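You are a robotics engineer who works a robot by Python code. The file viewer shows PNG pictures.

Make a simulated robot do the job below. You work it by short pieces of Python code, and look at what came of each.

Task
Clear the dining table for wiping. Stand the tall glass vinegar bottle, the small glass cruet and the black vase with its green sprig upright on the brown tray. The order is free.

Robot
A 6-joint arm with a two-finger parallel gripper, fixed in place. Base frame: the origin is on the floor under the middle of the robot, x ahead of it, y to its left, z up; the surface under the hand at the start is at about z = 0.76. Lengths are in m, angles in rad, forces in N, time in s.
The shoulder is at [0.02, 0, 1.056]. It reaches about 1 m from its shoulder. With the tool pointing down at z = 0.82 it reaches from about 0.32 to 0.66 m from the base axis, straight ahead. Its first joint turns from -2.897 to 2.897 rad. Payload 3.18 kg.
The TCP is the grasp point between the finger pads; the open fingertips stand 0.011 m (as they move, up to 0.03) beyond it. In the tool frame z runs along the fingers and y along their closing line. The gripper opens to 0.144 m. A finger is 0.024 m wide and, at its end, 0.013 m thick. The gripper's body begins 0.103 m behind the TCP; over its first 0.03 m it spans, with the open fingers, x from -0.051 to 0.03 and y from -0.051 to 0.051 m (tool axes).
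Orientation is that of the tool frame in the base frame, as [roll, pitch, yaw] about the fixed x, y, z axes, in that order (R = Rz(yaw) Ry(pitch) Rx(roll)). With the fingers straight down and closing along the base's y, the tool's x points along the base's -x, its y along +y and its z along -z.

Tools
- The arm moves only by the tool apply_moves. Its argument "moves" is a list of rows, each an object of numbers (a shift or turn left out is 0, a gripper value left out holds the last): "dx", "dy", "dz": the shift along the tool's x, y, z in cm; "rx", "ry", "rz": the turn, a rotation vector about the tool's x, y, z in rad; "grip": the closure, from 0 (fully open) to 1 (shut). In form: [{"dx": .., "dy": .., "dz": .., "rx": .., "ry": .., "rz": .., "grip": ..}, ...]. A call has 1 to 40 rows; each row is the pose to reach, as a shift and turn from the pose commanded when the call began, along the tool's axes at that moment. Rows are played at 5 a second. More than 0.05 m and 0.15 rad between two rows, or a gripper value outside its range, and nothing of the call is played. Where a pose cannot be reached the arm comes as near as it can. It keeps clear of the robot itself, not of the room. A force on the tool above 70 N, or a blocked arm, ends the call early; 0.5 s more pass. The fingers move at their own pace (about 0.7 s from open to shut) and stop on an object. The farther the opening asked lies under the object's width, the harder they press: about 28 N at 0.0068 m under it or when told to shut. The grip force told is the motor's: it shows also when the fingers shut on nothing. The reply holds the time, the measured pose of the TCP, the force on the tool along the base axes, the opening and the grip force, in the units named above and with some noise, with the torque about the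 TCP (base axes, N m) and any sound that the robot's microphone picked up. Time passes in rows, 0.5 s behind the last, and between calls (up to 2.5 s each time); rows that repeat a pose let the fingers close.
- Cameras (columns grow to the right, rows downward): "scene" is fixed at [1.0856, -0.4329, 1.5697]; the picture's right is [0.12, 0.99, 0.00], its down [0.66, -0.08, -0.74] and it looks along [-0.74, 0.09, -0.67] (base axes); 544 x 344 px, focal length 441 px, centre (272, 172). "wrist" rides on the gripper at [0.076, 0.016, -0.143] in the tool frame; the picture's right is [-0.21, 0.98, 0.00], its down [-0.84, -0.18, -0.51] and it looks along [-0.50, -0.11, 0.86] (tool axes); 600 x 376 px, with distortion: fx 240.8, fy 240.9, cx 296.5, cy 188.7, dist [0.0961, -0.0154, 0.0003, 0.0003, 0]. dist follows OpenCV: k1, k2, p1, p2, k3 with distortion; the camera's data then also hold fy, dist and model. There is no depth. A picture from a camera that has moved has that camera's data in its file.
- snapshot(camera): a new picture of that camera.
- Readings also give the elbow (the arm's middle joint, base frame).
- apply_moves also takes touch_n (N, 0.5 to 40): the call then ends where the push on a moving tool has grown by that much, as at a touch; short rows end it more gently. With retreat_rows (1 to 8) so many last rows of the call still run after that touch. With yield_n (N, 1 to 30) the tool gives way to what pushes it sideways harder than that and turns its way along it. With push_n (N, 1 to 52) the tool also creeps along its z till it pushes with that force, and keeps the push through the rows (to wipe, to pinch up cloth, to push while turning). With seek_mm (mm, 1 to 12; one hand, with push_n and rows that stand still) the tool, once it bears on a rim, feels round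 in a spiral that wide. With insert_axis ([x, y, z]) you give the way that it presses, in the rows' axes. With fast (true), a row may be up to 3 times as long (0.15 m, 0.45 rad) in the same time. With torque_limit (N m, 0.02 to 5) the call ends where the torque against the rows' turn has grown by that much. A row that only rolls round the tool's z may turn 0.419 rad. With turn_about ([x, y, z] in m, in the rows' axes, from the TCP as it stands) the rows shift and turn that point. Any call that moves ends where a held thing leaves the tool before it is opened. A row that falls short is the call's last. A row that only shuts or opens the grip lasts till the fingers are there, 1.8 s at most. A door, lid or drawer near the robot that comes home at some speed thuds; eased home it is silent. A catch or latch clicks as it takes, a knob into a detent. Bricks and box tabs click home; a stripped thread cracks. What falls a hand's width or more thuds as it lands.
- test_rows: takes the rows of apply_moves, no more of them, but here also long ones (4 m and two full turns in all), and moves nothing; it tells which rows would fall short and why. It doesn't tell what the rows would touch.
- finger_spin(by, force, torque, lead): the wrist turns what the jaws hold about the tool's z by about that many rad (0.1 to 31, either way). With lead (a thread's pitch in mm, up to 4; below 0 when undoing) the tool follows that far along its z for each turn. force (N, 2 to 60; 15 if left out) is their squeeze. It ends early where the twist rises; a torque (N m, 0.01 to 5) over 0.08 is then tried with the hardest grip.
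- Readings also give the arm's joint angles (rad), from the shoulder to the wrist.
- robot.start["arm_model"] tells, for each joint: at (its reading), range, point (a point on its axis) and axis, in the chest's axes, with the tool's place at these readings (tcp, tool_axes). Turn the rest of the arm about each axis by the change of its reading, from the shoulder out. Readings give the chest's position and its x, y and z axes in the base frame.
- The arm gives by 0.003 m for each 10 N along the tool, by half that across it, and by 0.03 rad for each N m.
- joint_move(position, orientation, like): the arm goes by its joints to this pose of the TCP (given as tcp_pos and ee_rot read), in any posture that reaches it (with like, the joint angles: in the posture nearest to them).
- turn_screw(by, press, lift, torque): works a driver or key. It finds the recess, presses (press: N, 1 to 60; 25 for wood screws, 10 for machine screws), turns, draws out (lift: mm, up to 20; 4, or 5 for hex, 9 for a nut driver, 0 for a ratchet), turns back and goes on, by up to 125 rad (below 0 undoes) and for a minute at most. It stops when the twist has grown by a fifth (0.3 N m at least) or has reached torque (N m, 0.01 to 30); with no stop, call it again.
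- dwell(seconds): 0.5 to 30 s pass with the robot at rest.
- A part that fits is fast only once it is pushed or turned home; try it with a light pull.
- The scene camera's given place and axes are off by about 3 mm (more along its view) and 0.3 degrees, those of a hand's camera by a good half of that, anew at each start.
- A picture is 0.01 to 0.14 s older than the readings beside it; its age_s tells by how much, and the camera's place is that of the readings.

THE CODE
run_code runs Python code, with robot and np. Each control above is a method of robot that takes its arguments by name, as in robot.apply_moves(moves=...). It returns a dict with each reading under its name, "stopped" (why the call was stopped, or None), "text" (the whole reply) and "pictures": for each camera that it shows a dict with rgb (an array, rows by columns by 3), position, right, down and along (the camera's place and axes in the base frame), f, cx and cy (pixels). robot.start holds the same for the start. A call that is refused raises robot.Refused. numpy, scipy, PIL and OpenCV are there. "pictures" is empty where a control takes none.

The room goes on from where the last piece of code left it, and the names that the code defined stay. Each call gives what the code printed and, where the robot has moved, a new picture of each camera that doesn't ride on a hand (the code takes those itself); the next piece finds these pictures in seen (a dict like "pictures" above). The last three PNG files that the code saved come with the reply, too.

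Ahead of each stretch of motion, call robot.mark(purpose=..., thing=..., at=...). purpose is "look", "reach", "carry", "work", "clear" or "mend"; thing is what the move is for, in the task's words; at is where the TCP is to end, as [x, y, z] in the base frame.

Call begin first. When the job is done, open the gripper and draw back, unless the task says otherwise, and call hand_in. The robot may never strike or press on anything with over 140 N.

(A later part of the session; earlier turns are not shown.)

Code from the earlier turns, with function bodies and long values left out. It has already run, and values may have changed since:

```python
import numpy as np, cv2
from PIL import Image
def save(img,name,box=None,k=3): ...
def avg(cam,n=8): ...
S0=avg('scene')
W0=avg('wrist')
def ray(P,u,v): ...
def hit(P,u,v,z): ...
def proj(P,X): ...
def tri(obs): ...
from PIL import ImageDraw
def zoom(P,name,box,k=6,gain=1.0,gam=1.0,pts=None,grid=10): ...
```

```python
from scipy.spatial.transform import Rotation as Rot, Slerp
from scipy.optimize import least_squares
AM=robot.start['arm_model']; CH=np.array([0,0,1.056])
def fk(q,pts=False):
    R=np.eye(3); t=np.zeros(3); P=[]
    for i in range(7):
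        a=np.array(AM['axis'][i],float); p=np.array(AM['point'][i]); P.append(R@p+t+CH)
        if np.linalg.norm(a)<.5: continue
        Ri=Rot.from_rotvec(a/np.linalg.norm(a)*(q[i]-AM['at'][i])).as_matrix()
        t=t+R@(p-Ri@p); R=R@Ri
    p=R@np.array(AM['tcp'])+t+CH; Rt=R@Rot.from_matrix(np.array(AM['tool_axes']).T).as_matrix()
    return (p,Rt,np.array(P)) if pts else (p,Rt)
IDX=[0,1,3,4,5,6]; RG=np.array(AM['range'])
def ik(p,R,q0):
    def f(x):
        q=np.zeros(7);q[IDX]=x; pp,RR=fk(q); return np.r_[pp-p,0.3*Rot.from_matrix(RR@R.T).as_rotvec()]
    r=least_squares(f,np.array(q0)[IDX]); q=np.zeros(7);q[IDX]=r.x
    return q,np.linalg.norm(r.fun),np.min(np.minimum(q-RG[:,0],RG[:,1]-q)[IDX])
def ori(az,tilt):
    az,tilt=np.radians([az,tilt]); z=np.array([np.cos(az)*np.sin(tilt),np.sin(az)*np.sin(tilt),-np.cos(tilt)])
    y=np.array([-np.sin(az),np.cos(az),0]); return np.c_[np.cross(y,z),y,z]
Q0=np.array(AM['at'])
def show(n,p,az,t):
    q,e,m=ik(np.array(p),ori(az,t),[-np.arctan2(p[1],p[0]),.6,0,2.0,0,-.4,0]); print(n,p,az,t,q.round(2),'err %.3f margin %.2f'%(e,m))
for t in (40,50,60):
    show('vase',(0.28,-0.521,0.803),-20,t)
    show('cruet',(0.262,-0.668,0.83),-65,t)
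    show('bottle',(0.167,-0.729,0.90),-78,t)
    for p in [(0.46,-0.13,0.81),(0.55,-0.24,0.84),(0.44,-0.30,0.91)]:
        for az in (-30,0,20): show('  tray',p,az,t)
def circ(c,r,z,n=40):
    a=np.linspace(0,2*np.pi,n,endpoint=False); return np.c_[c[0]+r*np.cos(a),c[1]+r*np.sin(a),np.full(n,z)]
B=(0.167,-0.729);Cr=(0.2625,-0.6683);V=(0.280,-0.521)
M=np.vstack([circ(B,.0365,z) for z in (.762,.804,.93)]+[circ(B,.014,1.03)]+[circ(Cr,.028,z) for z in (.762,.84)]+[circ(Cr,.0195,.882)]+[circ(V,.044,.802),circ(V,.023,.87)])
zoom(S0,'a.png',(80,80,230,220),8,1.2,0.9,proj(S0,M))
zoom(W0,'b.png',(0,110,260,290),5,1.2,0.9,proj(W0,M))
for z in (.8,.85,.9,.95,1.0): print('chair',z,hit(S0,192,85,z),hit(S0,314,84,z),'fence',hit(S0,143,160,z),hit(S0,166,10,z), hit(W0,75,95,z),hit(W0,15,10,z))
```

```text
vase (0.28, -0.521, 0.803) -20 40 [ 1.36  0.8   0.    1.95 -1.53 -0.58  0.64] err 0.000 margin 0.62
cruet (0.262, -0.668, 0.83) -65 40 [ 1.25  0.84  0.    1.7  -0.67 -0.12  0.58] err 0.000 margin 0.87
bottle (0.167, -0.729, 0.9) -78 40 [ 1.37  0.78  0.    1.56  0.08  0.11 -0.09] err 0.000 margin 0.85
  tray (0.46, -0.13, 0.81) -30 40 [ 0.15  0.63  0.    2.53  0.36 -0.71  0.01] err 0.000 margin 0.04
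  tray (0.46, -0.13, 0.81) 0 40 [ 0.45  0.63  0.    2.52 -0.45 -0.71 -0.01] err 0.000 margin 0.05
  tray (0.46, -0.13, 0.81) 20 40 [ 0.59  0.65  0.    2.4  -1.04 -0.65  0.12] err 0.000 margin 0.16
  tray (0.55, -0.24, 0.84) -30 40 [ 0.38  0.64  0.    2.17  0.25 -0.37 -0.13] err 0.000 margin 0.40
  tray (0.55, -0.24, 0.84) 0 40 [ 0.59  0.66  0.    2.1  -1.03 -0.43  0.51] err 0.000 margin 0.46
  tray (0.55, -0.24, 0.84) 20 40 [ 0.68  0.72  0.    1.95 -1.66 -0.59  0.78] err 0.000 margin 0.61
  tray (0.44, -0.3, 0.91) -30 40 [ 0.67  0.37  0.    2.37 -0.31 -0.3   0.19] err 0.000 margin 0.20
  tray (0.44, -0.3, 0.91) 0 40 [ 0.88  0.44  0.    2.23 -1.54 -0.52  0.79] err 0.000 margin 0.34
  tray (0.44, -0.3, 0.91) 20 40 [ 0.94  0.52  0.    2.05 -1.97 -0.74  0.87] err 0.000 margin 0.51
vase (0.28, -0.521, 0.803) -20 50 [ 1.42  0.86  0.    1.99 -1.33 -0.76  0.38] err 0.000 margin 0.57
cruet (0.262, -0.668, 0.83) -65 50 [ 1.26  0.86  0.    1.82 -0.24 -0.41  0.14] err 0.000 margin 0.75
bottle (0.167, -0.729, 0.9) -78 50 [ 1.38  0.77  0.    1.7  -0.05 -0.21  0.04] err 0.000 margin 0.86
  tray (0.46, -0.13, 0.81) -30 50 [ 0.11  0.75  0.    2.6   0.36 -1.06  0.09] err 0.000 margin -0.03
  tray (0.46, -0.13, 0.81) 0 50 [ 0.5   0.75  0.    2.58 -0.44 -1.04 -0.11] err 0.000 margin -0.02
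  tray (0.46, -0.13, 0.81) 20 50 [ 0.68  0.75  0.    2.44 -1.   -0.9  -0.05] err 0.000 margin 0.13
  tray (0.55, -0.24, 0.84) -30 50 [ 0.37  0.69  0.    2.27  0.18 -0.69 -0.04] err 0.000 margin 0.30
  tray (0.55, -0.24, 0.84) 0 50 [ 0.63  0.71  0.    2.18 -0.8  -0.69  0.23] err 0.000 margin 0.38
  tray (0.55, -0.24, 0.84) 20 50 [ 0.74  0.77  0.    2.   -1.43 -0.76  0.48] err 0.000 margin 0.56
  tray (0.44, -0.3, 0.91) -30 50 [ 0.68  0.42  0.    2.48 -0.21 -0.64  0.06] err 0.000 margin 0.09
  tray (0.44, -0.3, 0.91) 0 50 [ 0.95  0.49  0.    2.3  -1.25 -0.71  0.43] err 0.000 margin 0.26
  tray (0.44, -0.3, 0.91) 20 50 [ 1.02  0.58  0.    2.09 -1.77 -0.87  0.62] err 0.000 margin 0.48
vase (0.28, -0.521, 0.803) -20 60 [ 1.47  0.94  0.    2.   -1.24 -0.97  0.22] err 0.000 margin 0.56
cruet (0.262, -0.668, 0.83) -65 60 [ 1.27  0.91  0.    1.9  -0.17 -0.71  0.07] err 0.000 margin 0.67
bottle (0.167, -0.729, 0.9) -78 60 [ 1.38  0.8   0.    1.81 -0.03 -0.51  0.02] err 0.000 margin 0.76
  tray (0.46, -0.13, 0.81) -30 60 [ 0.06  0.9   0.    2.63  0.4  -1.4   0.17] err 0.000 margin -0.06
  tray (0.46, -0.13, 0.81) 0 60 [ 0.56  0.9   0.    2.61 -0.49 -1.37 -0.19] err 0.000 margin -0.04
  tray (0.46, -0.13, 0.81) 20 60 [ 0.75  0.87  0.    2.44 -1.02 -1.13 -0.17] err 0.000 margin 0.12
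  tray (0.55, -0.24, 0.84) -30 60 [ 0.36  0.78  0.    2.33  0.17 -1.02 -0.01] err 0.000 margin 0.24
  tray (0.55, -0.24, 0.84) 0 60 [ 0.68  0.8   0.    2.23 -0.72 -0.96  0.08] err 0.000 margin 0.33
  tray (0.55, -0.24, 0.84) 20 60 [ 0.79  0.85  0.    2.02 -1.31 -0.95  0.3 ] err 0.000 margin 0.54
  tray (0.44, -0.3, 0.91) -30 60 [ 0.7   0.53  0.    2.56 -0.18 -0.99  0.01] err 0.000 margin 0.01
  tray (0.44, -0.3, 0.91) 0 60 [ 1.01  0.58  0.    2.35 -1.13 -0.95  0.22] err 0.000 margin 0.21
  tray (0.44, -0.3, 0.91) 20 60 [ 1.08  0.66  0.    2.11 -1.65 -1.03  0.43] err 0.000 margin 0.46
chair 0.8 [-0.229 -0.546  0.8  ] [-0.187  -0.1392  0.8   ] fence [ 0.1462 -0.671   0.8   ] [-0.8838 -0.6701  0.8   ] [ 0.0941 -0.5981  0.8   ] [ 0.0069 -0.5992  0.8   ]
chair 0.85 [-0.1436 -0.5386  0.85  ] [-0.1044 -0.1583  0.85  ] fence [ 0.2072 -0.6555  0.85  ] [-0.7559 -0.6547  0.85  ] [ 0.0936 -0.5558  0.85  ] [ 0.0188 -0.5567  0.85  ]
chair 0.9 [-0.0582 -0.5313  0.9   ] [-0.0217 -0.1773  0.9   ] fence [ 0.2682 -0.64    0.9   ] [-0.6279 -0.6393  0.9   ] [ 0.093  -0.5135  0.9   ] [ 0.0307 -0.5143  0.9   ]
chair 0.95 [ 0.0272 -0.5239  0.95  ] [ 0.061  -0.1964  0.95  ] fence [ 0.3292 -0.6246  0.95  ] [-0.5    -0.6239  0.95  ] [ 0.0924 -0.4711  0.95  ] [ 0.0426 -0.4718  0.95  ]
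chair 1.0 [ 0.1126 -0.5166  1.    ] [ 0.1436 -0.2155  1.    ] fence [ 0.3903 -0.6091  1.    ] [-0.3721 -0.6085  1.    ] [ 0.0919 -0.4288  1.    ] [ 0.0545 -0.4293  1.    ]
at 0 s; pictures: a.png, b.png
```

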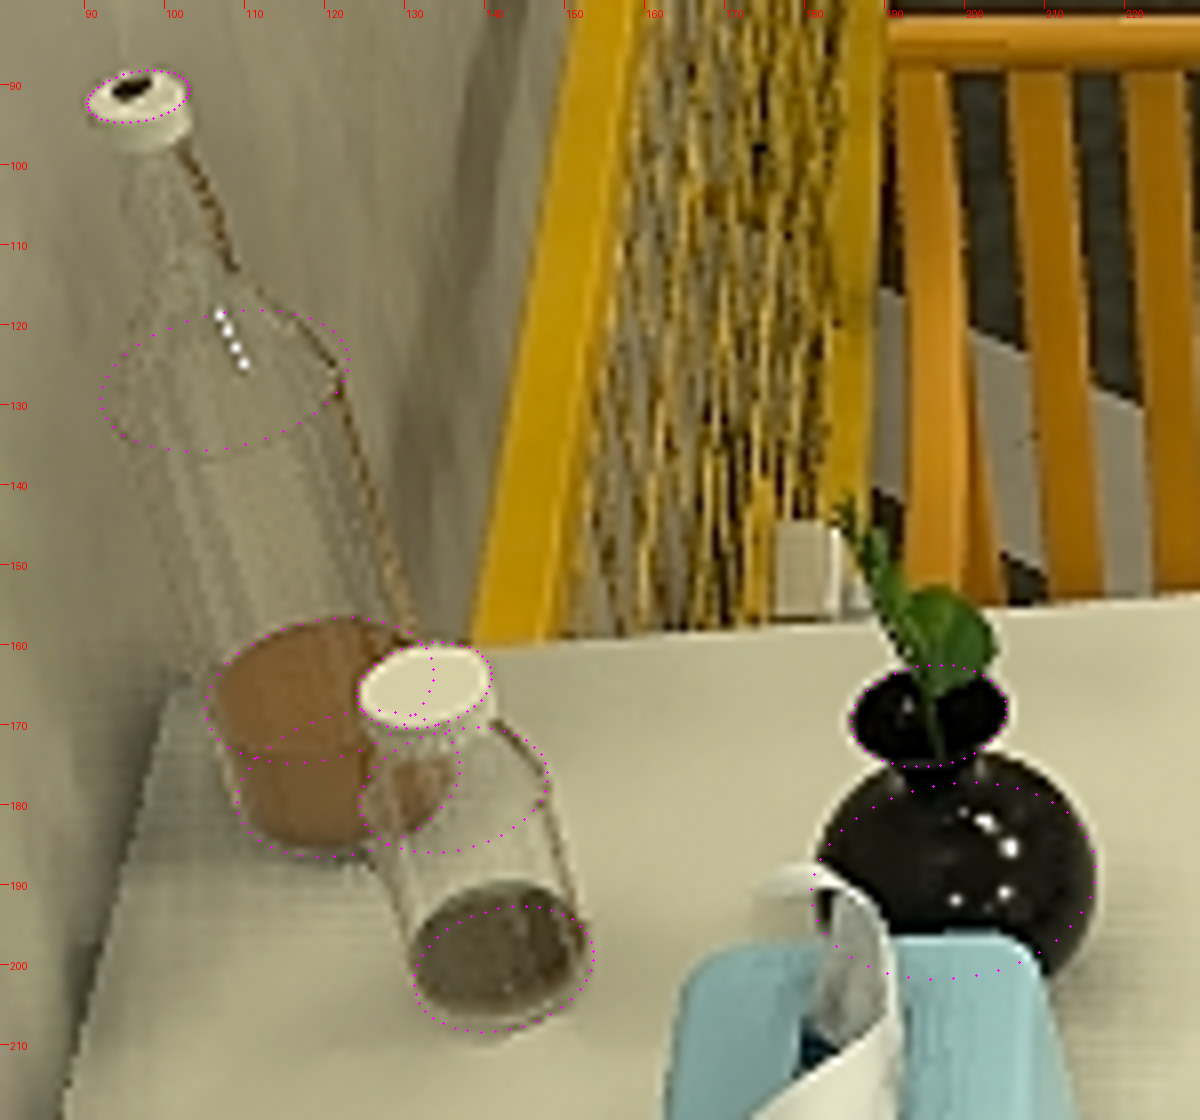

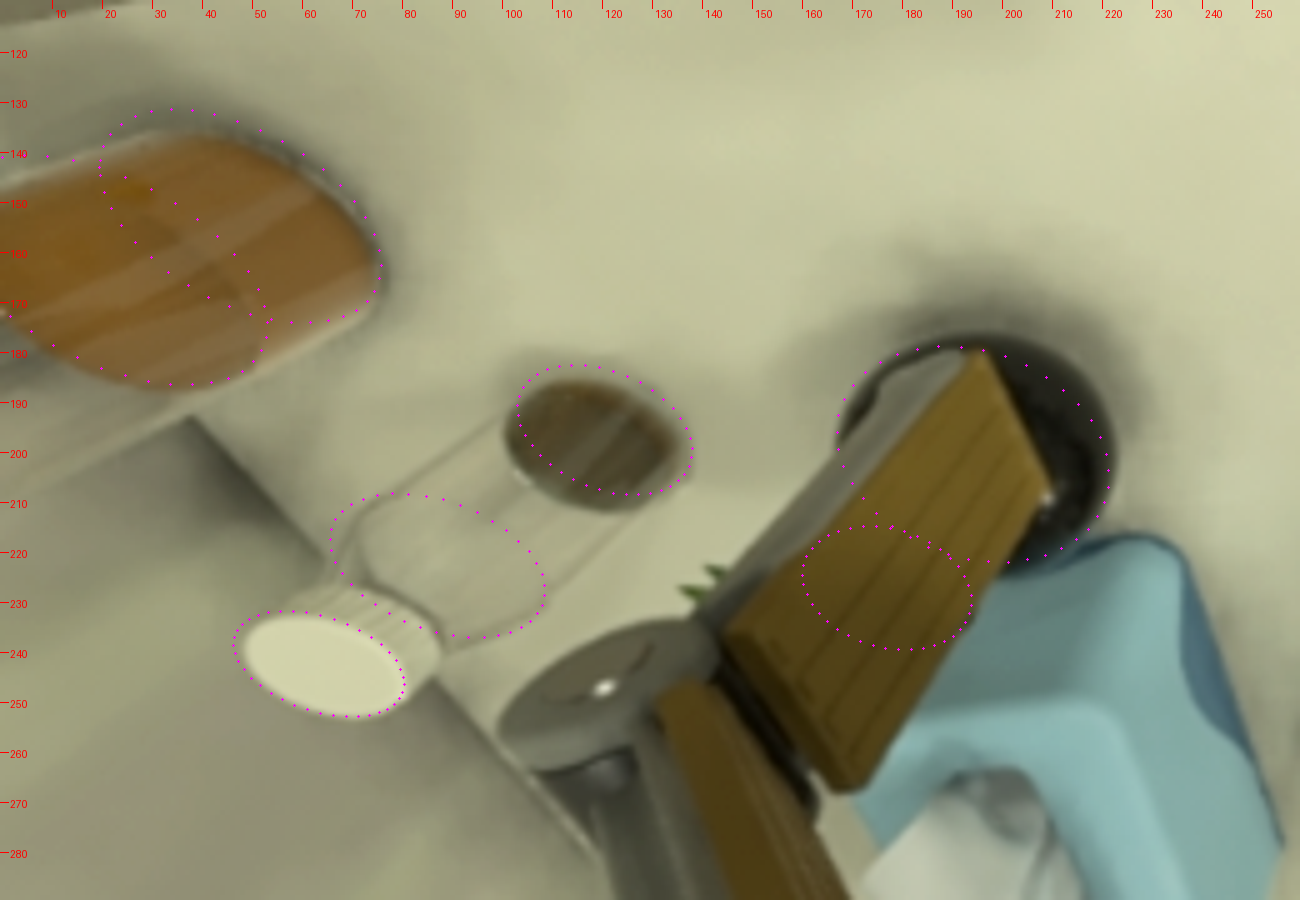

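```python
Rv=ori(-20,54); Pv=np.array([0.280,-0.521,0.803]); pre=Pv-0.125*Rv[:,2]
qv,e,m=ik(pre,Rv,[1.4,.8,0,2.0,-1.3,-.76,.4]); print(pre,qv,e,m)
for s in np.linspace(0,1,11):
    p,R,P=fk(Q0+(qv-Q0)*s,True)
    print('%.1f'%s,p,'tipL',p+R@[0,.085,.011],'tipR',p+R@[0,-.085,.011],'cam',p+R@[.09,.016,-.143],'wrist',P[5])
# robot's pedestal
for z in (.85,.87,.89): print(z,hit(S0,351,123,z),hit(S0,460,112,z),hit(S0,331,70,z))
print(tri([(S0,351,141),(W0,475,50)]))
```

```text
[ 0.185  -0.4864  0.8765] [ 1.6607  0.6684  0.      2.1583 -1.5516 -0.898   0.3927] 2.743943647945482e-13 0.40730768319298916
0.0 [ 0.1659 -0.3183  1.0065] tipL [ 0.1658 -0.2333  0.9954] tipR [ 0.166  -0.4033  0.9956] cam [ 0.0757 -0.3023  1.1494] wrist [ 0.1656 -0.3181  1.2725]
0.1 [ 0.1406 -0.3788  0.9885] tipL [ 0.1479 -0.2969  0.9641] tipR [ 0.1323 -0.464   0.9913] cam [ 0.0596 -0.3318  1.1301] wrist [ 0.1536 -0.3372  1.251 ]
0.2 [ 0.1213 -0.4334  0.9752] tipL [ 0.1336 -0.3567  0.9389] tipR [ 0.1075 -0.5166  0.9906] cam [ 0.0449 -0.3609  1.1083] wrist [ 0.1397 -0.3546  1.2286]
0.3 [ 0.1098 -0.4805  0.964 ] tipL [ 0.1261 -0.4096  0.9186] tipR [ 0.0924 -0.5605  0.9894] cam [ 0.0325 -0.3888  1.084 ] wrist [ 0.1238 -0.3702  1.2056]
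0.4 [ 0.1068 -0.5183  0.9527] tipL [ 0.1269 -0.4526  0.9014] tipR [ 0.0867 -0.5951  0.985 ] cam [ 0.0229 -0.4142  1.0572] wrist [ 0.1064 -0.3836  1.182 ]
0.5 [ 0.1117 -0.5451  0.9398] tipL [ 0.1362 -0.4829  0.8862] tipR [ 0.0893 -0.6198  0.9754] cam [ 0.0171 -0.4353  1.0281] wrist [ 0.0876 -0.3948  1.1579]
0.6 [ 0.1231 -0.5595  0.9251] tipL [ 0.1524 -0.4982  0.8729] tipR [ 0.0984 -0.6337  0.9601] cam [ 0.0151 -0.4501  0.9972] wrist [ 0.0677 -0.4035  1.1334]
0.7 [ 0.1387 -0.5605  0.9094] tipL [ 0.1727 -0.4973  0.8626] tipR [ 0.1122 -0.6361  0.9398] cam [ 0.0169 -0.4565  0.9657] wrist [ 0.047  -0.4098  1.1085]
0.8 [ 0.156  -0.5479  0.8945] tipL [ 0.1937 -0.4807  0.8571] tipR [ 0.1291 -0.6263  0.9162] cam [ 0.0214 -0.4529  0.9354] wrist [ 0.0258 -0.4135  1.0834]
0.9 [ 0.1723 -0.5226  0.8826] tipL [ 0.2115 -0.4502  0.8589] tipR [ 0.147  -0.604   0.8919] cam [ 0.0272 -0.4385  0.9085] wrist [ 0.0042 -0.4145  1.0582]
1.0 [ 0.185  -0.4864  0.8765] tipL [ 0.2224 -0.4096  0.87  ] tipR [ 0.1643 -0.5693  0.87  ] cam [ 0.032  -0.4137  0.8877] wrist [-0.0172 -0.4128  1.0329]
0.85 [ 0.1137 -0.0953  0.85  ] [0.098  0.2299 0.85  ] [-0.185 -0.086  0.85 ]
0.87 [ 0.1407 -0.1047  0.87  ] [0.1254 0.2115 0.87  ] [-0.1497 -0.0956  0.87  ]
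0.89 [ 0.1677 -0.1141  0.89  ] [0.1529 0.193  0.89  ] [-0.1144 -0.1053  0.89  ]
(array([ 0.1462, -0.1005,  0.8109]), [array([-0.6,  0.3]), array([ 2.2, -0.6])])
at 0 s; pictures: none, as the robot has not moved
```

```python
def planeline(P1,l1,P2,l2,zs):
    N=[];D=[]
    for P,l in((P1,l1),(P2,l2)):
        n=np.cross(ray(P,*l[0]),ray(P,*l[1]));N.append(n);D.append(n@P['position'])
    return [np.linalg.solve(np.vstack(N+[[0,0,1]]),D+[z]) for z in zs]
for X in planeline(S0,((195,92),(198,150)),W0,((143,2),(170,78)),(.6,.7,.8,.85,.9)): print(X,proj(S0,X),proj(W0,X))
for az,t,p in [(-20,54,(0.185,-0.486,0.877)),(-35,50,(0.195,-0.47,0.895)),(-45,50,(0.195,-0.46,0.90)),(-30,54,(0.19,-0.47,0.885))]:
    q,e,m=ik(np.array(p),ori(az,t),qv); print(az,t,p,q,m)
    T=np.array([fk(Q0+(q-Q0)*s)[0] for s in np.linspace(0,1,11)]); print(T[::2].round(3).tolist(),np.linalg.norm(np.diff(T,axis=0),axis=1).sum())
```

```text
[-0.076  -0.5457  0.6   ] [[198.5206 159.9309]] [[124.7177 -49.0572]]
[ 0.1787 -0.529   0.7   ] [[200.1058 190.5888]] [[187.0275 127.1386]]
[ 0.4334 -0.5123  0.8   ] [[202.5035 236.9595]] [[230.7498 262.1325]]
[ 0.5608 -0.5039  0.85  ] [[204.2309 270.367 ]] [[249.0558 323.7775]]
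[ 0.6882 -0.4956  0.9   ] [[206.5535 315.2853]] [[266.3047 384.118 ]]
-20 54 (0.185, -0.486, 0.877) [ 1.6607  0.6666  0.      2.1598 -1.5519 -0.898   0.393 ] 0.4058346777086945
[[0.166, -0.318, 1.006], [0.121, -0.433, 0.975], [0.107, -0.518, 0.953], [0.123, -0.559, 0.925], [0.156, -0.548, 0.895], [0.185, -0.486, 0.877]] 0.38950946746656545
-35 50 (0.195, -0.47, 0.895) [ 1.5479  0.5126  0.      2.3582 -1.1651 -0.7366  0.3266] 0.2074111304968187
[[0.166, -0.318, 1.006], [0.13, -0.403, 0.972], [0.116, -0.467, 0.946], [0.127, -0.502, 0.924], [0.157, -0.503, 0.904], [0.195, -0.47, 0.895]] 0.3017648617358647
-45 50 (0.195, -0.46, 0.9) [ 1.4732  0.4588  0.      2.4688 -0.8334 -0.7169  0.2066] 0.09679352603085345
[[0.166, -0.318, 1.006], [0.141, -0.387, 0.967], [0.131, -0.439, 0.939], [0.139, -0.47, 0.917], [0.162, -0.477, 0.902], [0.195, -0.46, 0.9]] 0.24935911730168003
-30 54 (0.19, -0.47, 0.885) [ 1.6159  0.5916  0.      2.3275 -1.2564 -0.8559  0.2623] 0.23809522613561773
[[0.166, -0.318, 1.006], [0.126, -0.413, 0.969], [0.111, -0.482, 0.94], [0.122, -0.517, 0.914], [0.154, -0.512, 0.891], [0.19, -0.47, 0.885]] 0.3296700873867547
at 0 s; pictures: none, as the robot has not moved
```

```python
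for X in planeline(S0,((311,92),(309.5,145)),W0,((364,2),(362,33)),(.6,.65,.7,.75,.8,.85,.9)): print(X,proj(S0,X),proj(W0,X))
for z in (.8,.85,.9,.95,1.0): print(z,hit(W0,200,0,z),hit(W0,300,0,z))
zoom(W0,'a.png',(100,0,460,110),4,1.3,0.8,grid=20); zoom(S0,'b.png',(170,0,340,170),6,1.3,0.8)
```

```text
[-0.1507 -0.1489  0.6   ] [[309.7047 138.1181]] [[ 378.5477 -227.3243]]
[-0.0255 -0.176   0.65  ] [[309.3777 149.6641]] [[369.7622 -85.2375]]
[ 0.0997 -0.2031  0.7   ] [[308.9876 163.4376]] [[362.07    31.6903]]
[ 0.2249 -0.2301  0.75  ] [[308.5142 180.1519]] [[356.5053 126.4228]]
[ 0.3501 -0.2572  0.8   ] [[307.9277 200.8613]] [[352.8356 207.281 ]]
[ 0.4753 -0.2842  0.85  ] [[307.182  227.1929]] [[350.506  280.9157]]
[ 0.6005 -0.3113  0.9   ] [[306.202  261.7954]] [[348.9795 351.0894]]
0.8 [ 0.0322 -0.4     0.8   ] [ 0.0539 -0.2911  0.8   ]
0.85 [ 0.0405 -0.386   0.85  ] [ 0.0591 -0.2926  0.85  ]
0.9 [ 0.0488 -0.372   0.9   ] [ 0.0643 -0.2942  0.9   ]
0.95 [ 0.057 -0.358  0.95 ] [ 0.0694 -0.2957  0.95  ]
1.0 [ 0.0653 -0.344   1.    ] [ 0.0746 -0.2973  1.    ]
at 0 s; pictures: a.png, b.png
```

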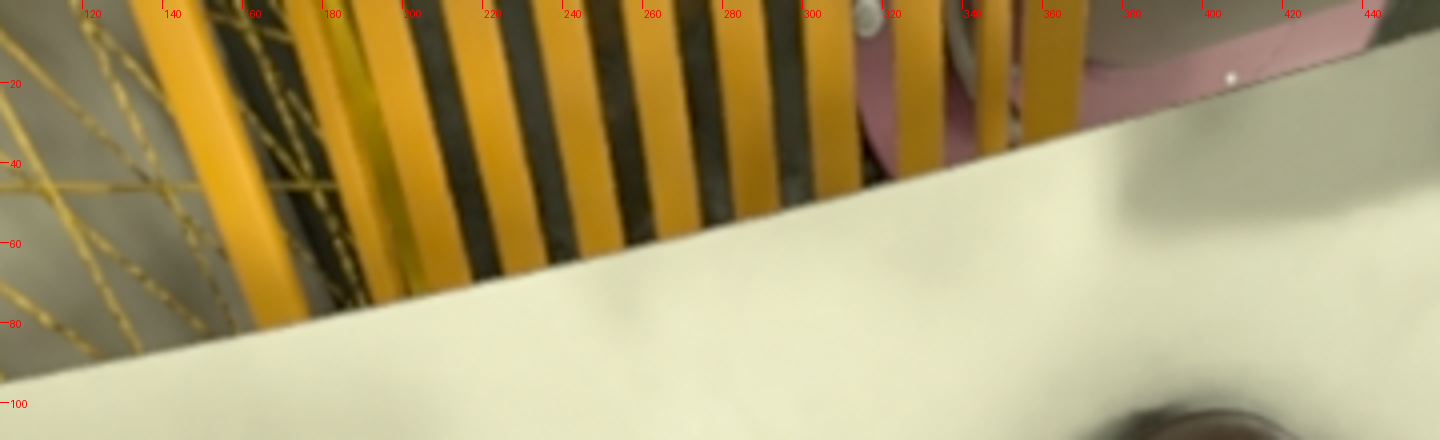

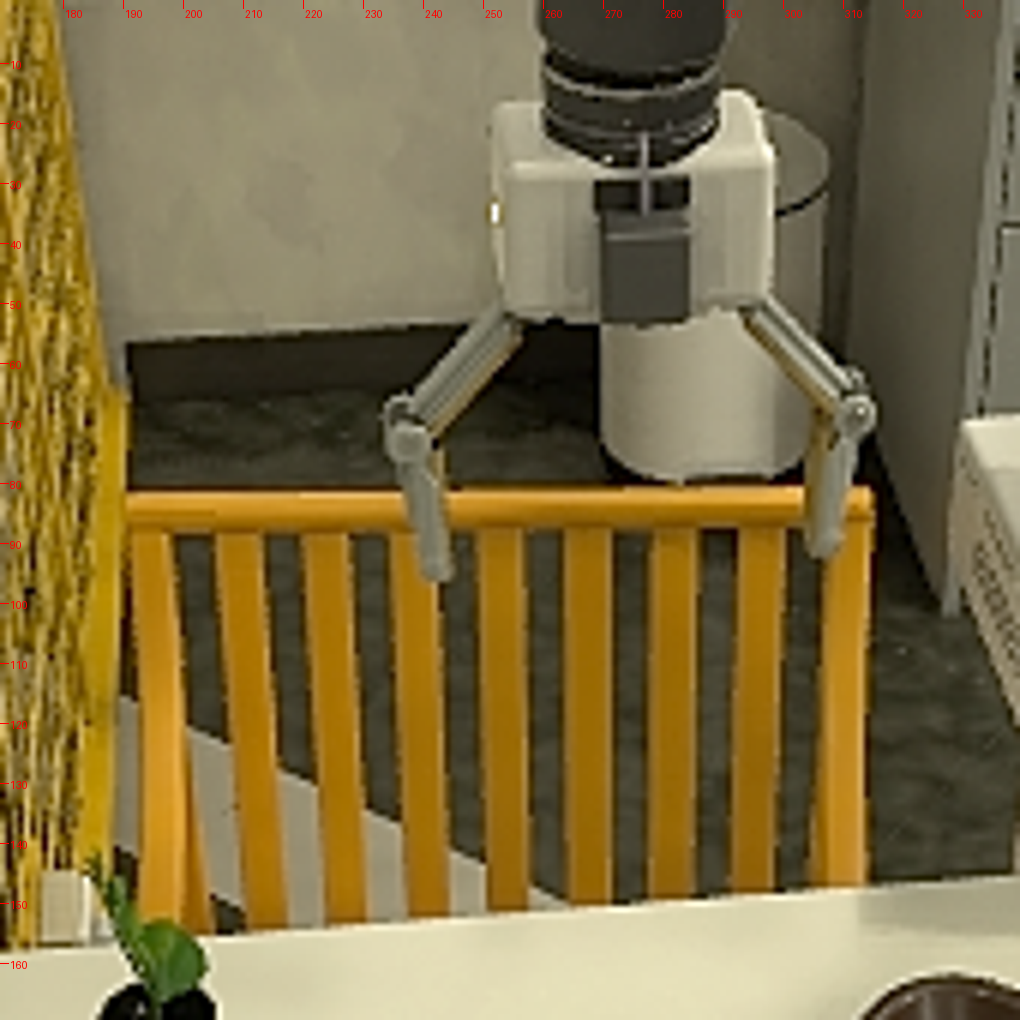

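```python
pre=np.array([0.193,-0.472,0.888]); Rp=ori(-33,52)
qv,e,m=ik(pre,Rp,qv); print(qv,m)
robot.mark(purpose='reach',thing='black vase',at=[0.274,-0.518,0.807])
r=robot.joint_move(position=pre.tolist(),orientation=Rot.from_matrix(Rp).as_euler('xyz').tolist(),like=qv.tolist()); print(r['text'])
CMD=[pre.copy(),Rp.copy()]
W1=avg('wrist',4); S1=avg('scene',4)
def sph(P,c,r,n=60):
    d=np.array(c)-P['position'];D=np.linalg.norm(d);d/=D;a=np.cross(d,[0,0,1]);a/=np.linalg.norm(a);b=np.cross(d,a)
    t=np.linspace(0,2*np.pi,n,endpoint=False)[:,None]; return np.array(c)-d*r*r/D+r*np.sqrt(1-r*r/D/D)*(np.cos(t)*a+np.sin(t)*b)
M=np.vstack([sph(W1,(0.28,-0.521,0.802),.044),circ(V,.023,.87),circ(Cr,.026,.762),circ(Cr,.018,.882),circ((.169,-.729),.0335,.762)])
zoom(W1,'a.png',(0,0,600,376),2,1.2,0.9,proj(W1,M),grid=20)
zoom(S1,'b.png',(80,40,340,240),5,1.2,0.9)
```

```text
[ 1.5786  0.5574  0.      2.344  -1.1907 -0.797   0.2841] 0.2216549340698455
time_s: 4.2
tcp_pos: [0.1936, -0.4728, 0.8872]
ee_rot: [-3.14, 0.905, 2.568]
force: [0.3, 0.6, -0.3]
torque: [-0.02, 0.03, 0.0]
gripper_width: 0.1437
finger_force: 0.0
joint angles: [1.578, 0.559, 0.0, 2.342, -1.194, -0.794, 0.286]
elbow: [0.016, -0.2412, 1.3679]
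chest position: [0.0008, 0.0001, 1.0562]
chest axes: [[1.0, 0.0, 0.0], [0.0, 1.0, 0.0], [0.0, 0.0, 1.0]]
at 4 s; pictures: scene, a.png, b.png
```

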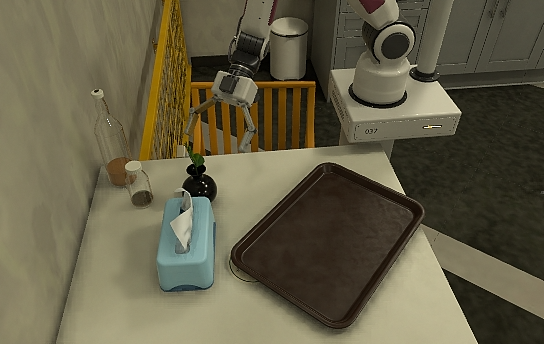

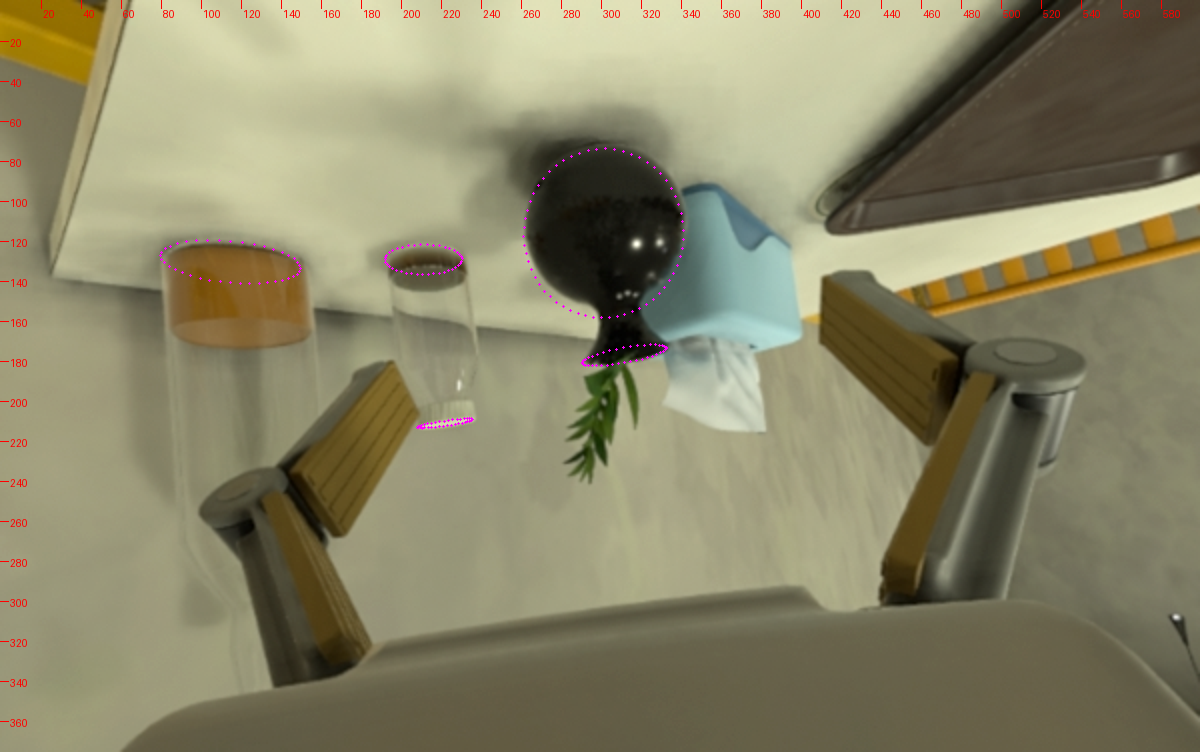

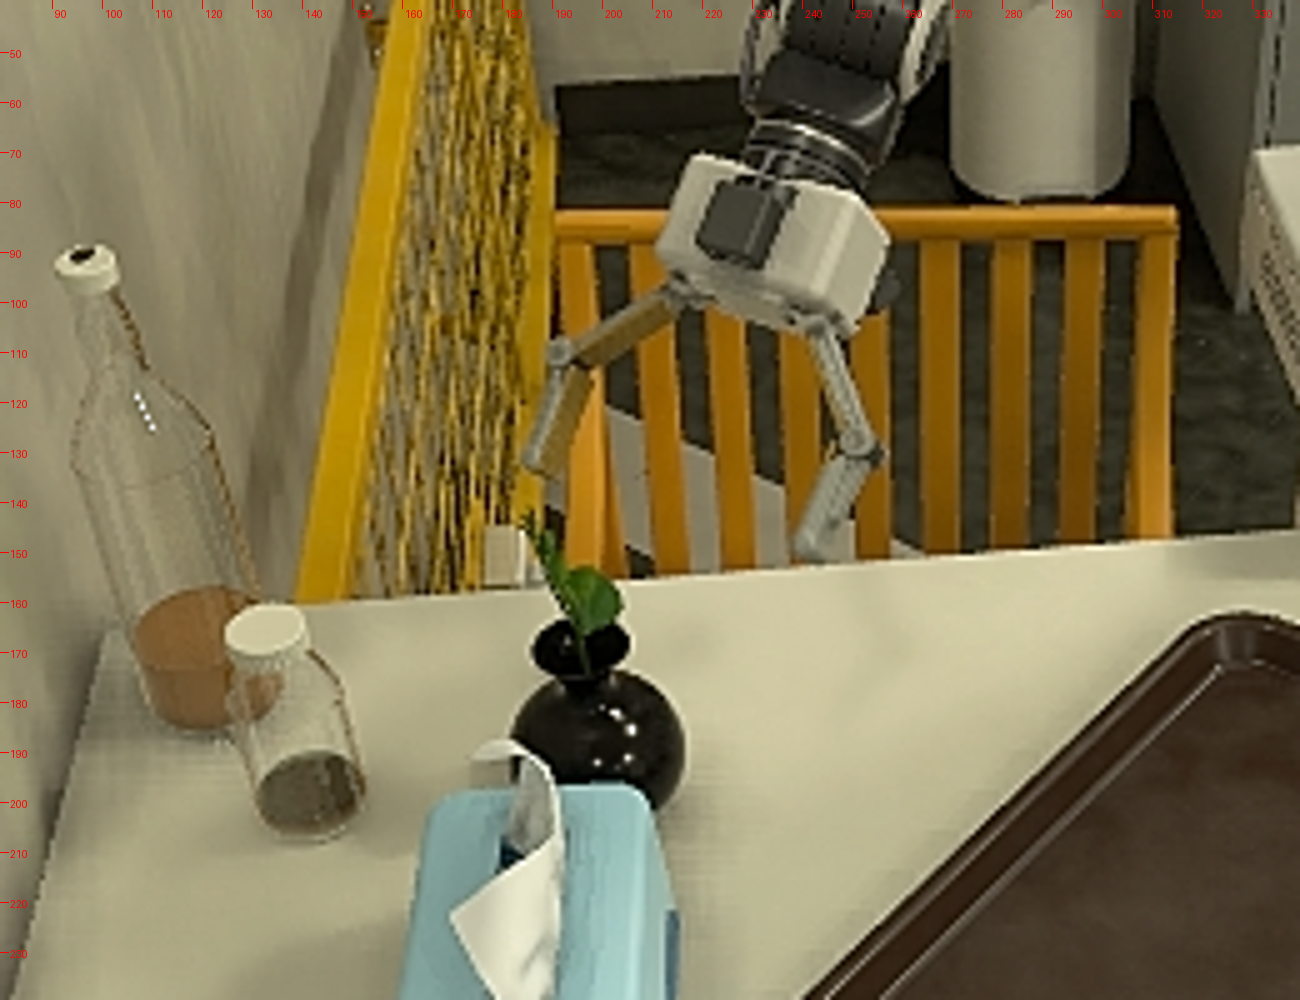

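```python
print('sprig',tri([(S0,184.5,142.5),(W1,292,238)]), tri([(W0,136,227),(W1,282,231)]))
print('vase',tri([(S0,199,189.5),(W0,194.5,201.5),(W1,302,112)]))
print('mouth',tri([(S0,195.5,169),(W1,311,176.5)]))
print('cruet cap',tri([(S0,132.5,165.2),(W0,64.5,242.8),(W1,222,210.5)]))
print('bottle liq',tri([(S0,120,166),(W0,22,165),(W1,119,165.5)]))
print('box corner base',hit(W1,356,91,.76),hit(W0,234,219,.76), 'tissue',tri([(S0,181,188),(W1,381,214)]))
zoom(W1,'a.png',(240,55,420,255),6,1.5,0.6,proj(W1,M))
zoom(W1,'b.png',(60,100,260,360),4,1.2,1.2,proj(W1,M))
zoom(W1,'c.png',(390,0,600,150),6,1.3,.8)
```

```text
sprig (array([ 0.2532, -0.5398,  0.9302]), [array([0.2, 0.3]), array([-0.4,  0.6])]) (array([ 0.2335, -0.529 ,  0.92  ]), [array([-2.7, -0.5]), array([ 2.6, -1.2])])
vase (array([ 0.2795, -0.5203,  0.7986]), [array([0.2, 0.6]), array([ 1.2, -1.3]), array([-1.2,  3.5])])
mouth (array([ 0.2793, -0.5213,  0.8689]), [array([0.1, 0.1]), array([-0.2,  0.1])])
cruet cap (array([ 0.2627, -0.6685,  0.8814]), [array([0. , 0.2]), array([-0.5, -0.4]), array([0.4, 0.3])])
bottle liq (array([ 0.1677, -0.7282,  0.8053]), [array([-0.3, -0.6]), array([0.2, 0.5]), array([ 0.3, -1.4])])
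box corner base [ 0.3619 -0.4856  0.76  ] [ 0.3587 -0.4893  0.76  ] tissue (array([ 0.4221, -0.527 ,  0.931 ]), [array([7.6, 4.4]), array([-9.7,  7.4])])
at 4 s; pictures: a.png, b.png, c.png
```

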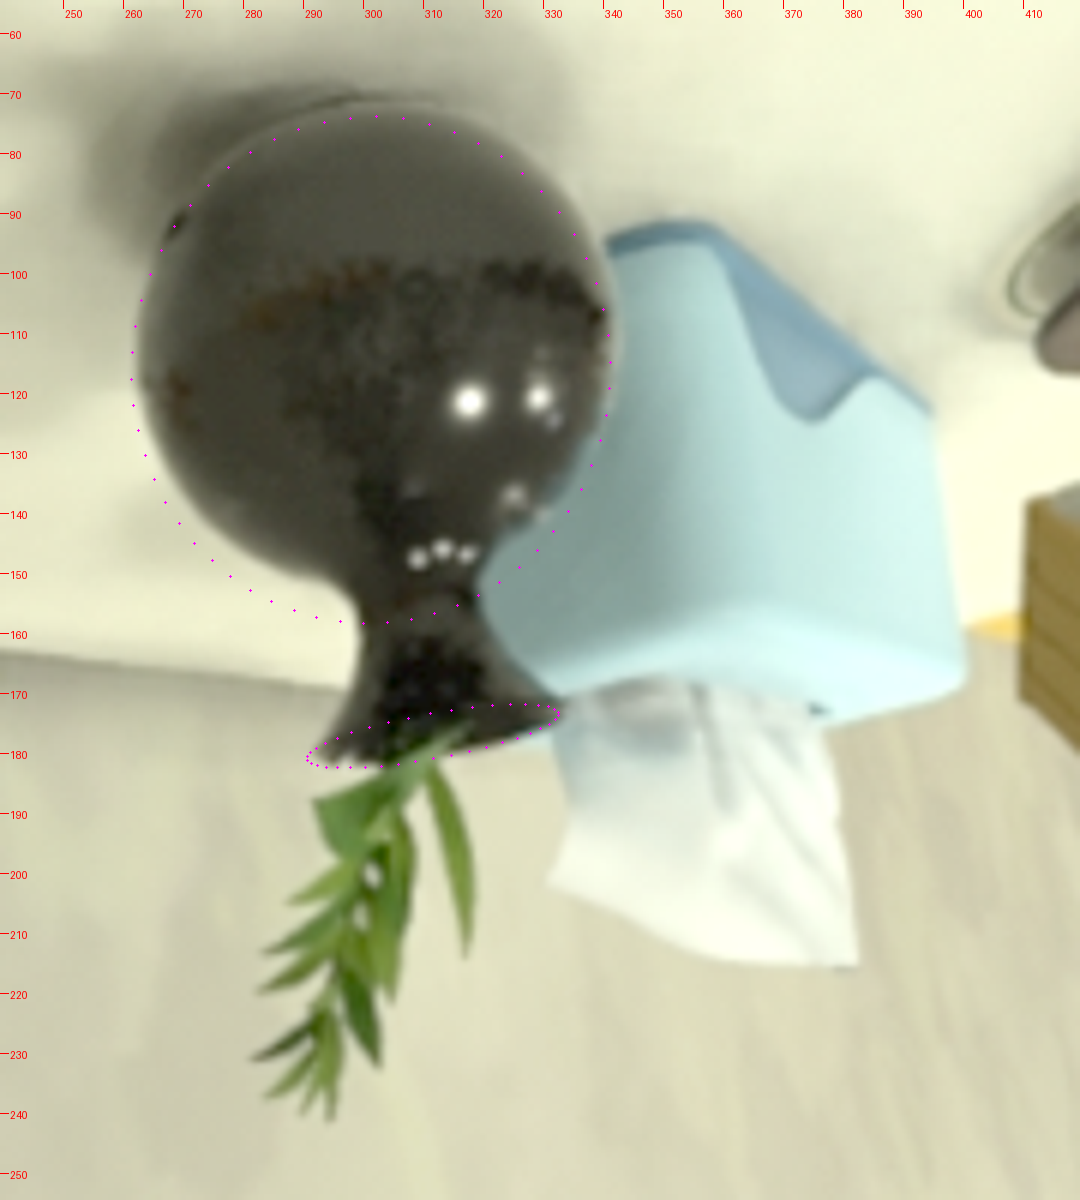

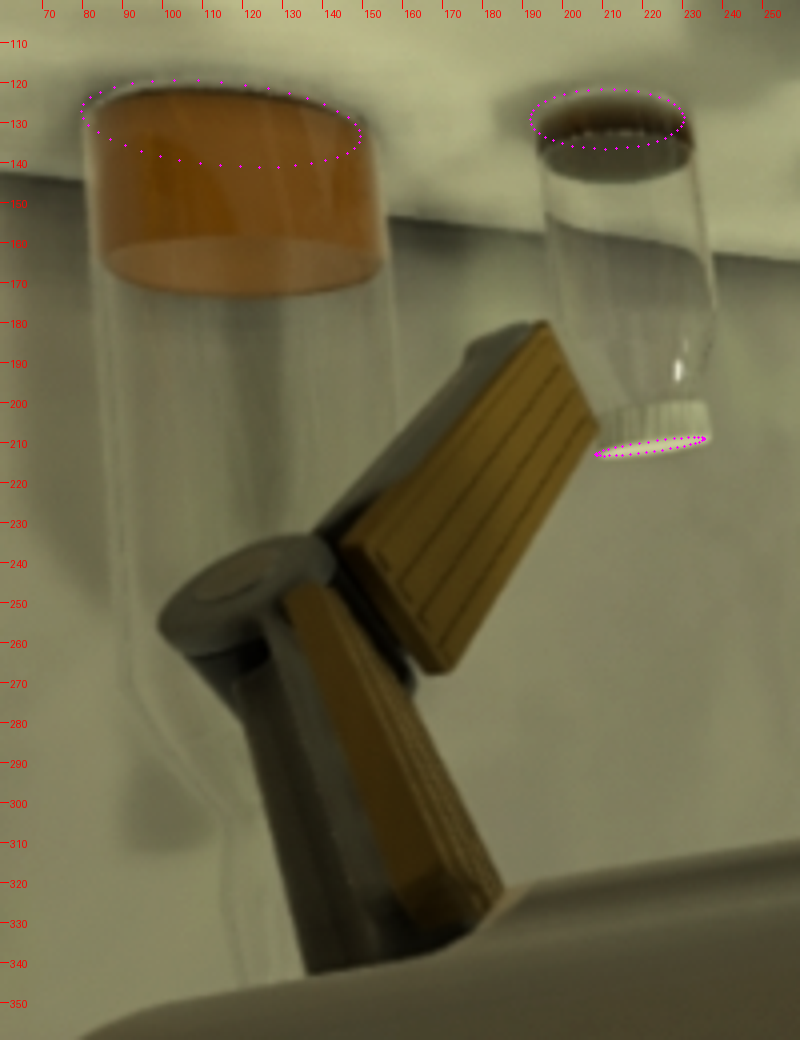

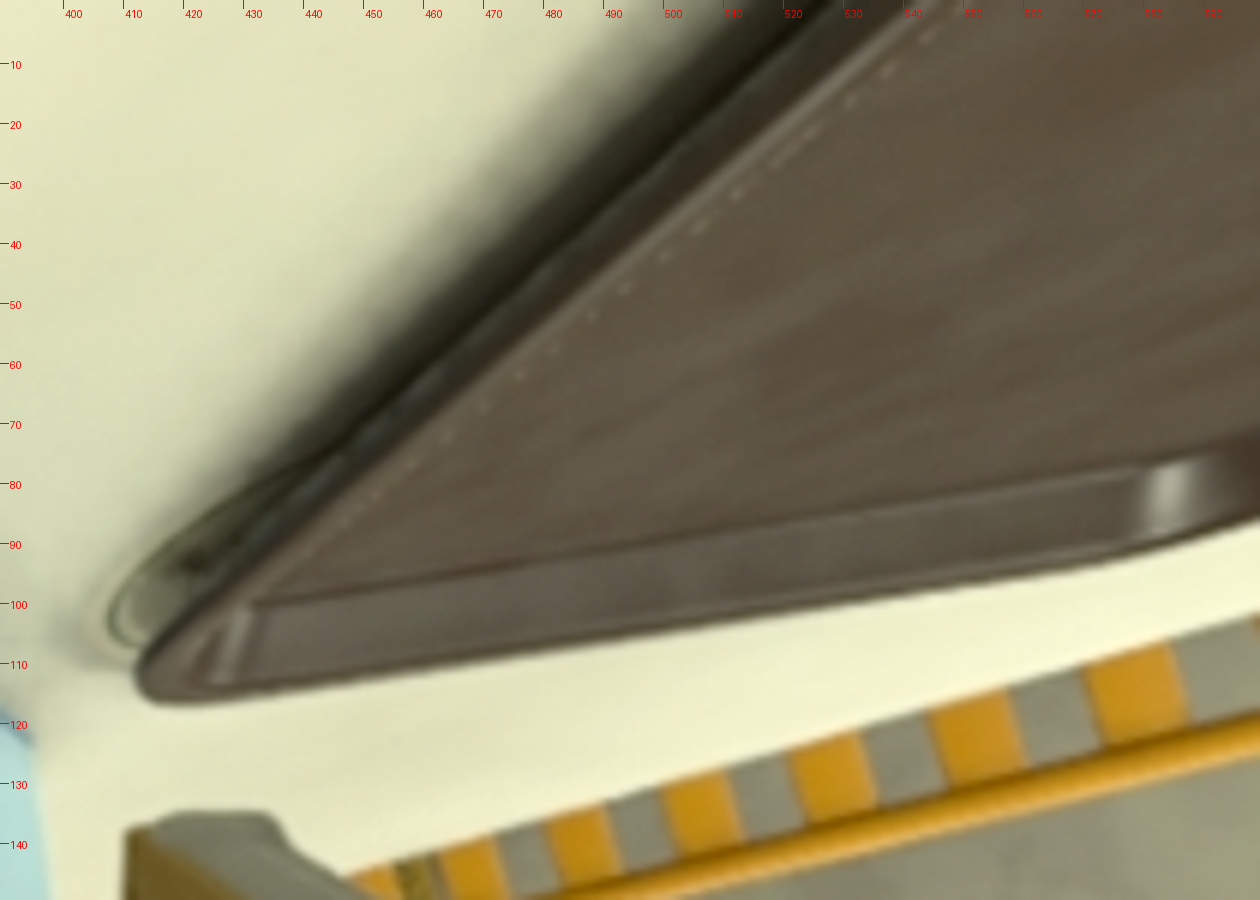

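```python
from scipy.interpolate import BSpline
ST=dict(p=pre.copy(),az=-33.,t=52.,g=0.)
def G(w): return float(np.clip(1-w/0.144,0,1))
def plan(ctrl,v=0.16,wmax=0.5,ramp=2.5,n=None):
    """ctrl: control points (x,y,z,az,tilt,grip) after the present pose; a smooth B-spline, eased at both ends"""
    C=np.array([[*ST['p'],ST['az'],ST['t'],ST['g']]]+[list(c) for c in ctrl],float); k=min(3,len(C)-1)
    kn=np.r_[[0]*k,np.linspace(0,1,len(C)-k+1),[1]*k]; u=np.linspace(0,1,400); X=BSpline(kn,C,k)(u)
    d=np.diff(X,axis=0); dt=np.maximum(np.linalg.norm(d[:,:3],axis=1)/v,np.radians(np.linalg.norm(d[:,3:5],axis=1))/wmax)+1e-7
    T=np.r_[0,np.cumsum(dt)]; n=n or int(np.ceil(T[-1]/0.2+ramp-1))
    i=np.arange(n)+.5; sp=np.minimum(1,np.minimum(i,n-i)/ramp); s=np.cumsum(sp)/sp.sum()*T[-1]
    return np.c_[tuple(np.interp(s,T,X[:,j]) for j in range(6))]
def rows(W):
    R0=ori(ST['az'],ST['t']); out=[]
    for w in W:
        d=R0.T@(w[:3]-ST['p'])*100; rv=Rot.from_matrix(R0.T@ori(w[3],w[4])).as_rotvec()
        out.append(dict(dx=d[0],dy=d[1],dz=d[2],rx=rv[0],ry=rv[1],rz=rv[2],grip=float(np.clip(w[5],0,1))))
    return [{k:round(float(x),5) for k,x in o.items()} for o in out]
LAST=r
def check(W,verbose=True):
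    q=np.array(LAST['joint angles']); ms=[];Q=[]
    for w in W:
        q,e,m=ik(w[:3],ori(w[3],w[4]),q); ms.append(m);Q.append(q)
        if verbose: print(w.round(3),q[IDX].round(2))
    Q=np.array(Q); print('rows',len(W),'min margin %.2f'%min(ms),'max |q6| near 0: %.2f'%np.abs(Q[:,5]).min(),'max dq %.2f'%(np.abs(np.diff(Q,axis=0)).max() if len(Q)>1 else 0))
def go(W,**kw):
    global LAST
    r=robot.apply_moves(moves=rows(W),**kw); LAST=r; print(r['text'])
    w=W[-1]
    if r['stopped']: ST.update(p=np.array(r['tcp_pos']),az=w[3],t=w[4],g=w[5]); print('STOPPED',r['stopped'])
    else: ST.update(p=w[:3].copy(),az=w[3],t=w[4],g=w[5])
    return r
def here(g=None): return np.array([*ST['p'],ST['az'],ST['t'],ST['g'] if g is None else g])
VC=np.array([0.2795,-0.5212,0.799]); Rv=ori(-25,54); Pv=VC-0.006*Rv[:,2]
W=plan([[*(Pv-0.06*Rv[:,2]),-25,54,G(.116)],[*Pv,-25,54,G(.116)]],v=0.11)
check(W)
go(W)
W2=avg('wrist',3)
zoom(W2,'a.png',(0,0,600,376),2,1.2,0.8,np.vstack([proj(W2,circ(VC,.044,.799)),proj(W2,circ(VC,.023,.869))]),grid=20)
zoom(avg('scene',3),'b.png',(130,100,290,240),7,1.2,0.9)
```

```text
[  0.196  -0.474   0.885 -32.474  52.132   0.013] [ 1.58  0.57  2.33 -1.19 -0.8   0.28]
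[  0.203  -0.479   0.875 -30.989  52.503   0.049] [ 1.56  0.61  2.3  -1.2  -0.81  0.27]
[  0.217  -0.488   0.859 -28.842  53.039   0.101] [ 1.54  0.68  2.25 -1.2  -0.83  0.25]
[  0.231  -0.496   0.843 -27.135  53.466   0.143] [ 1.52  0.73  2.2  -1.2  -0.84  0.24]
[  0.246  -0.505   0.828 -25.902  53.774   0.173] [ 1.49  0.79  2.15 -1.19 -0.85  0.24]
[  0.262  -0.513   0.814 -25.182  53.954   0.19 ] [ 1.46  0.84  2.1  -1.17 -0.85  0.24]
[  0.272  -0.518   0.805 -25.012  53.997   0.194] [ 1.44  0.86  2.07 -1.15 -0.84  0.23]
[  0.275  -0.519   0.803 -25.     54.      0.194] [ 1.43  0.87  2.06 -1.14 -0.84  0.23]
rows 8 min margin 0.23 max |q6| near 0: 0.80 max dq 0.06
time_s: 6.2
tcp_pos: [0.2759, -0.5195, 0.8019]
ee_rot: [3.137, 0.94, 2.702]
force: [-0.4, -0.6, -0.2]
torque: [-0.02, -0.01, 0.02]
gripper_width: 0.1169
finger_force: 0.1
joint angles: [1.431, 0.873, 0.0, 2.063, -1.143, -0.841, 0.236]
elbow: [0.0643, -0.3231, 1.281]
joints allow a turn about the tool's z of: [2.793, -3.142]
chest position: [0.0008, 0.0001, 1.0562]
chest axes: [[1.0, 0.0, 0.0], [0.0, 1.0, 0.0], [0.0, 0.0, 1.0]]
at 6 s; pictures: scene, a.png, b.png
```

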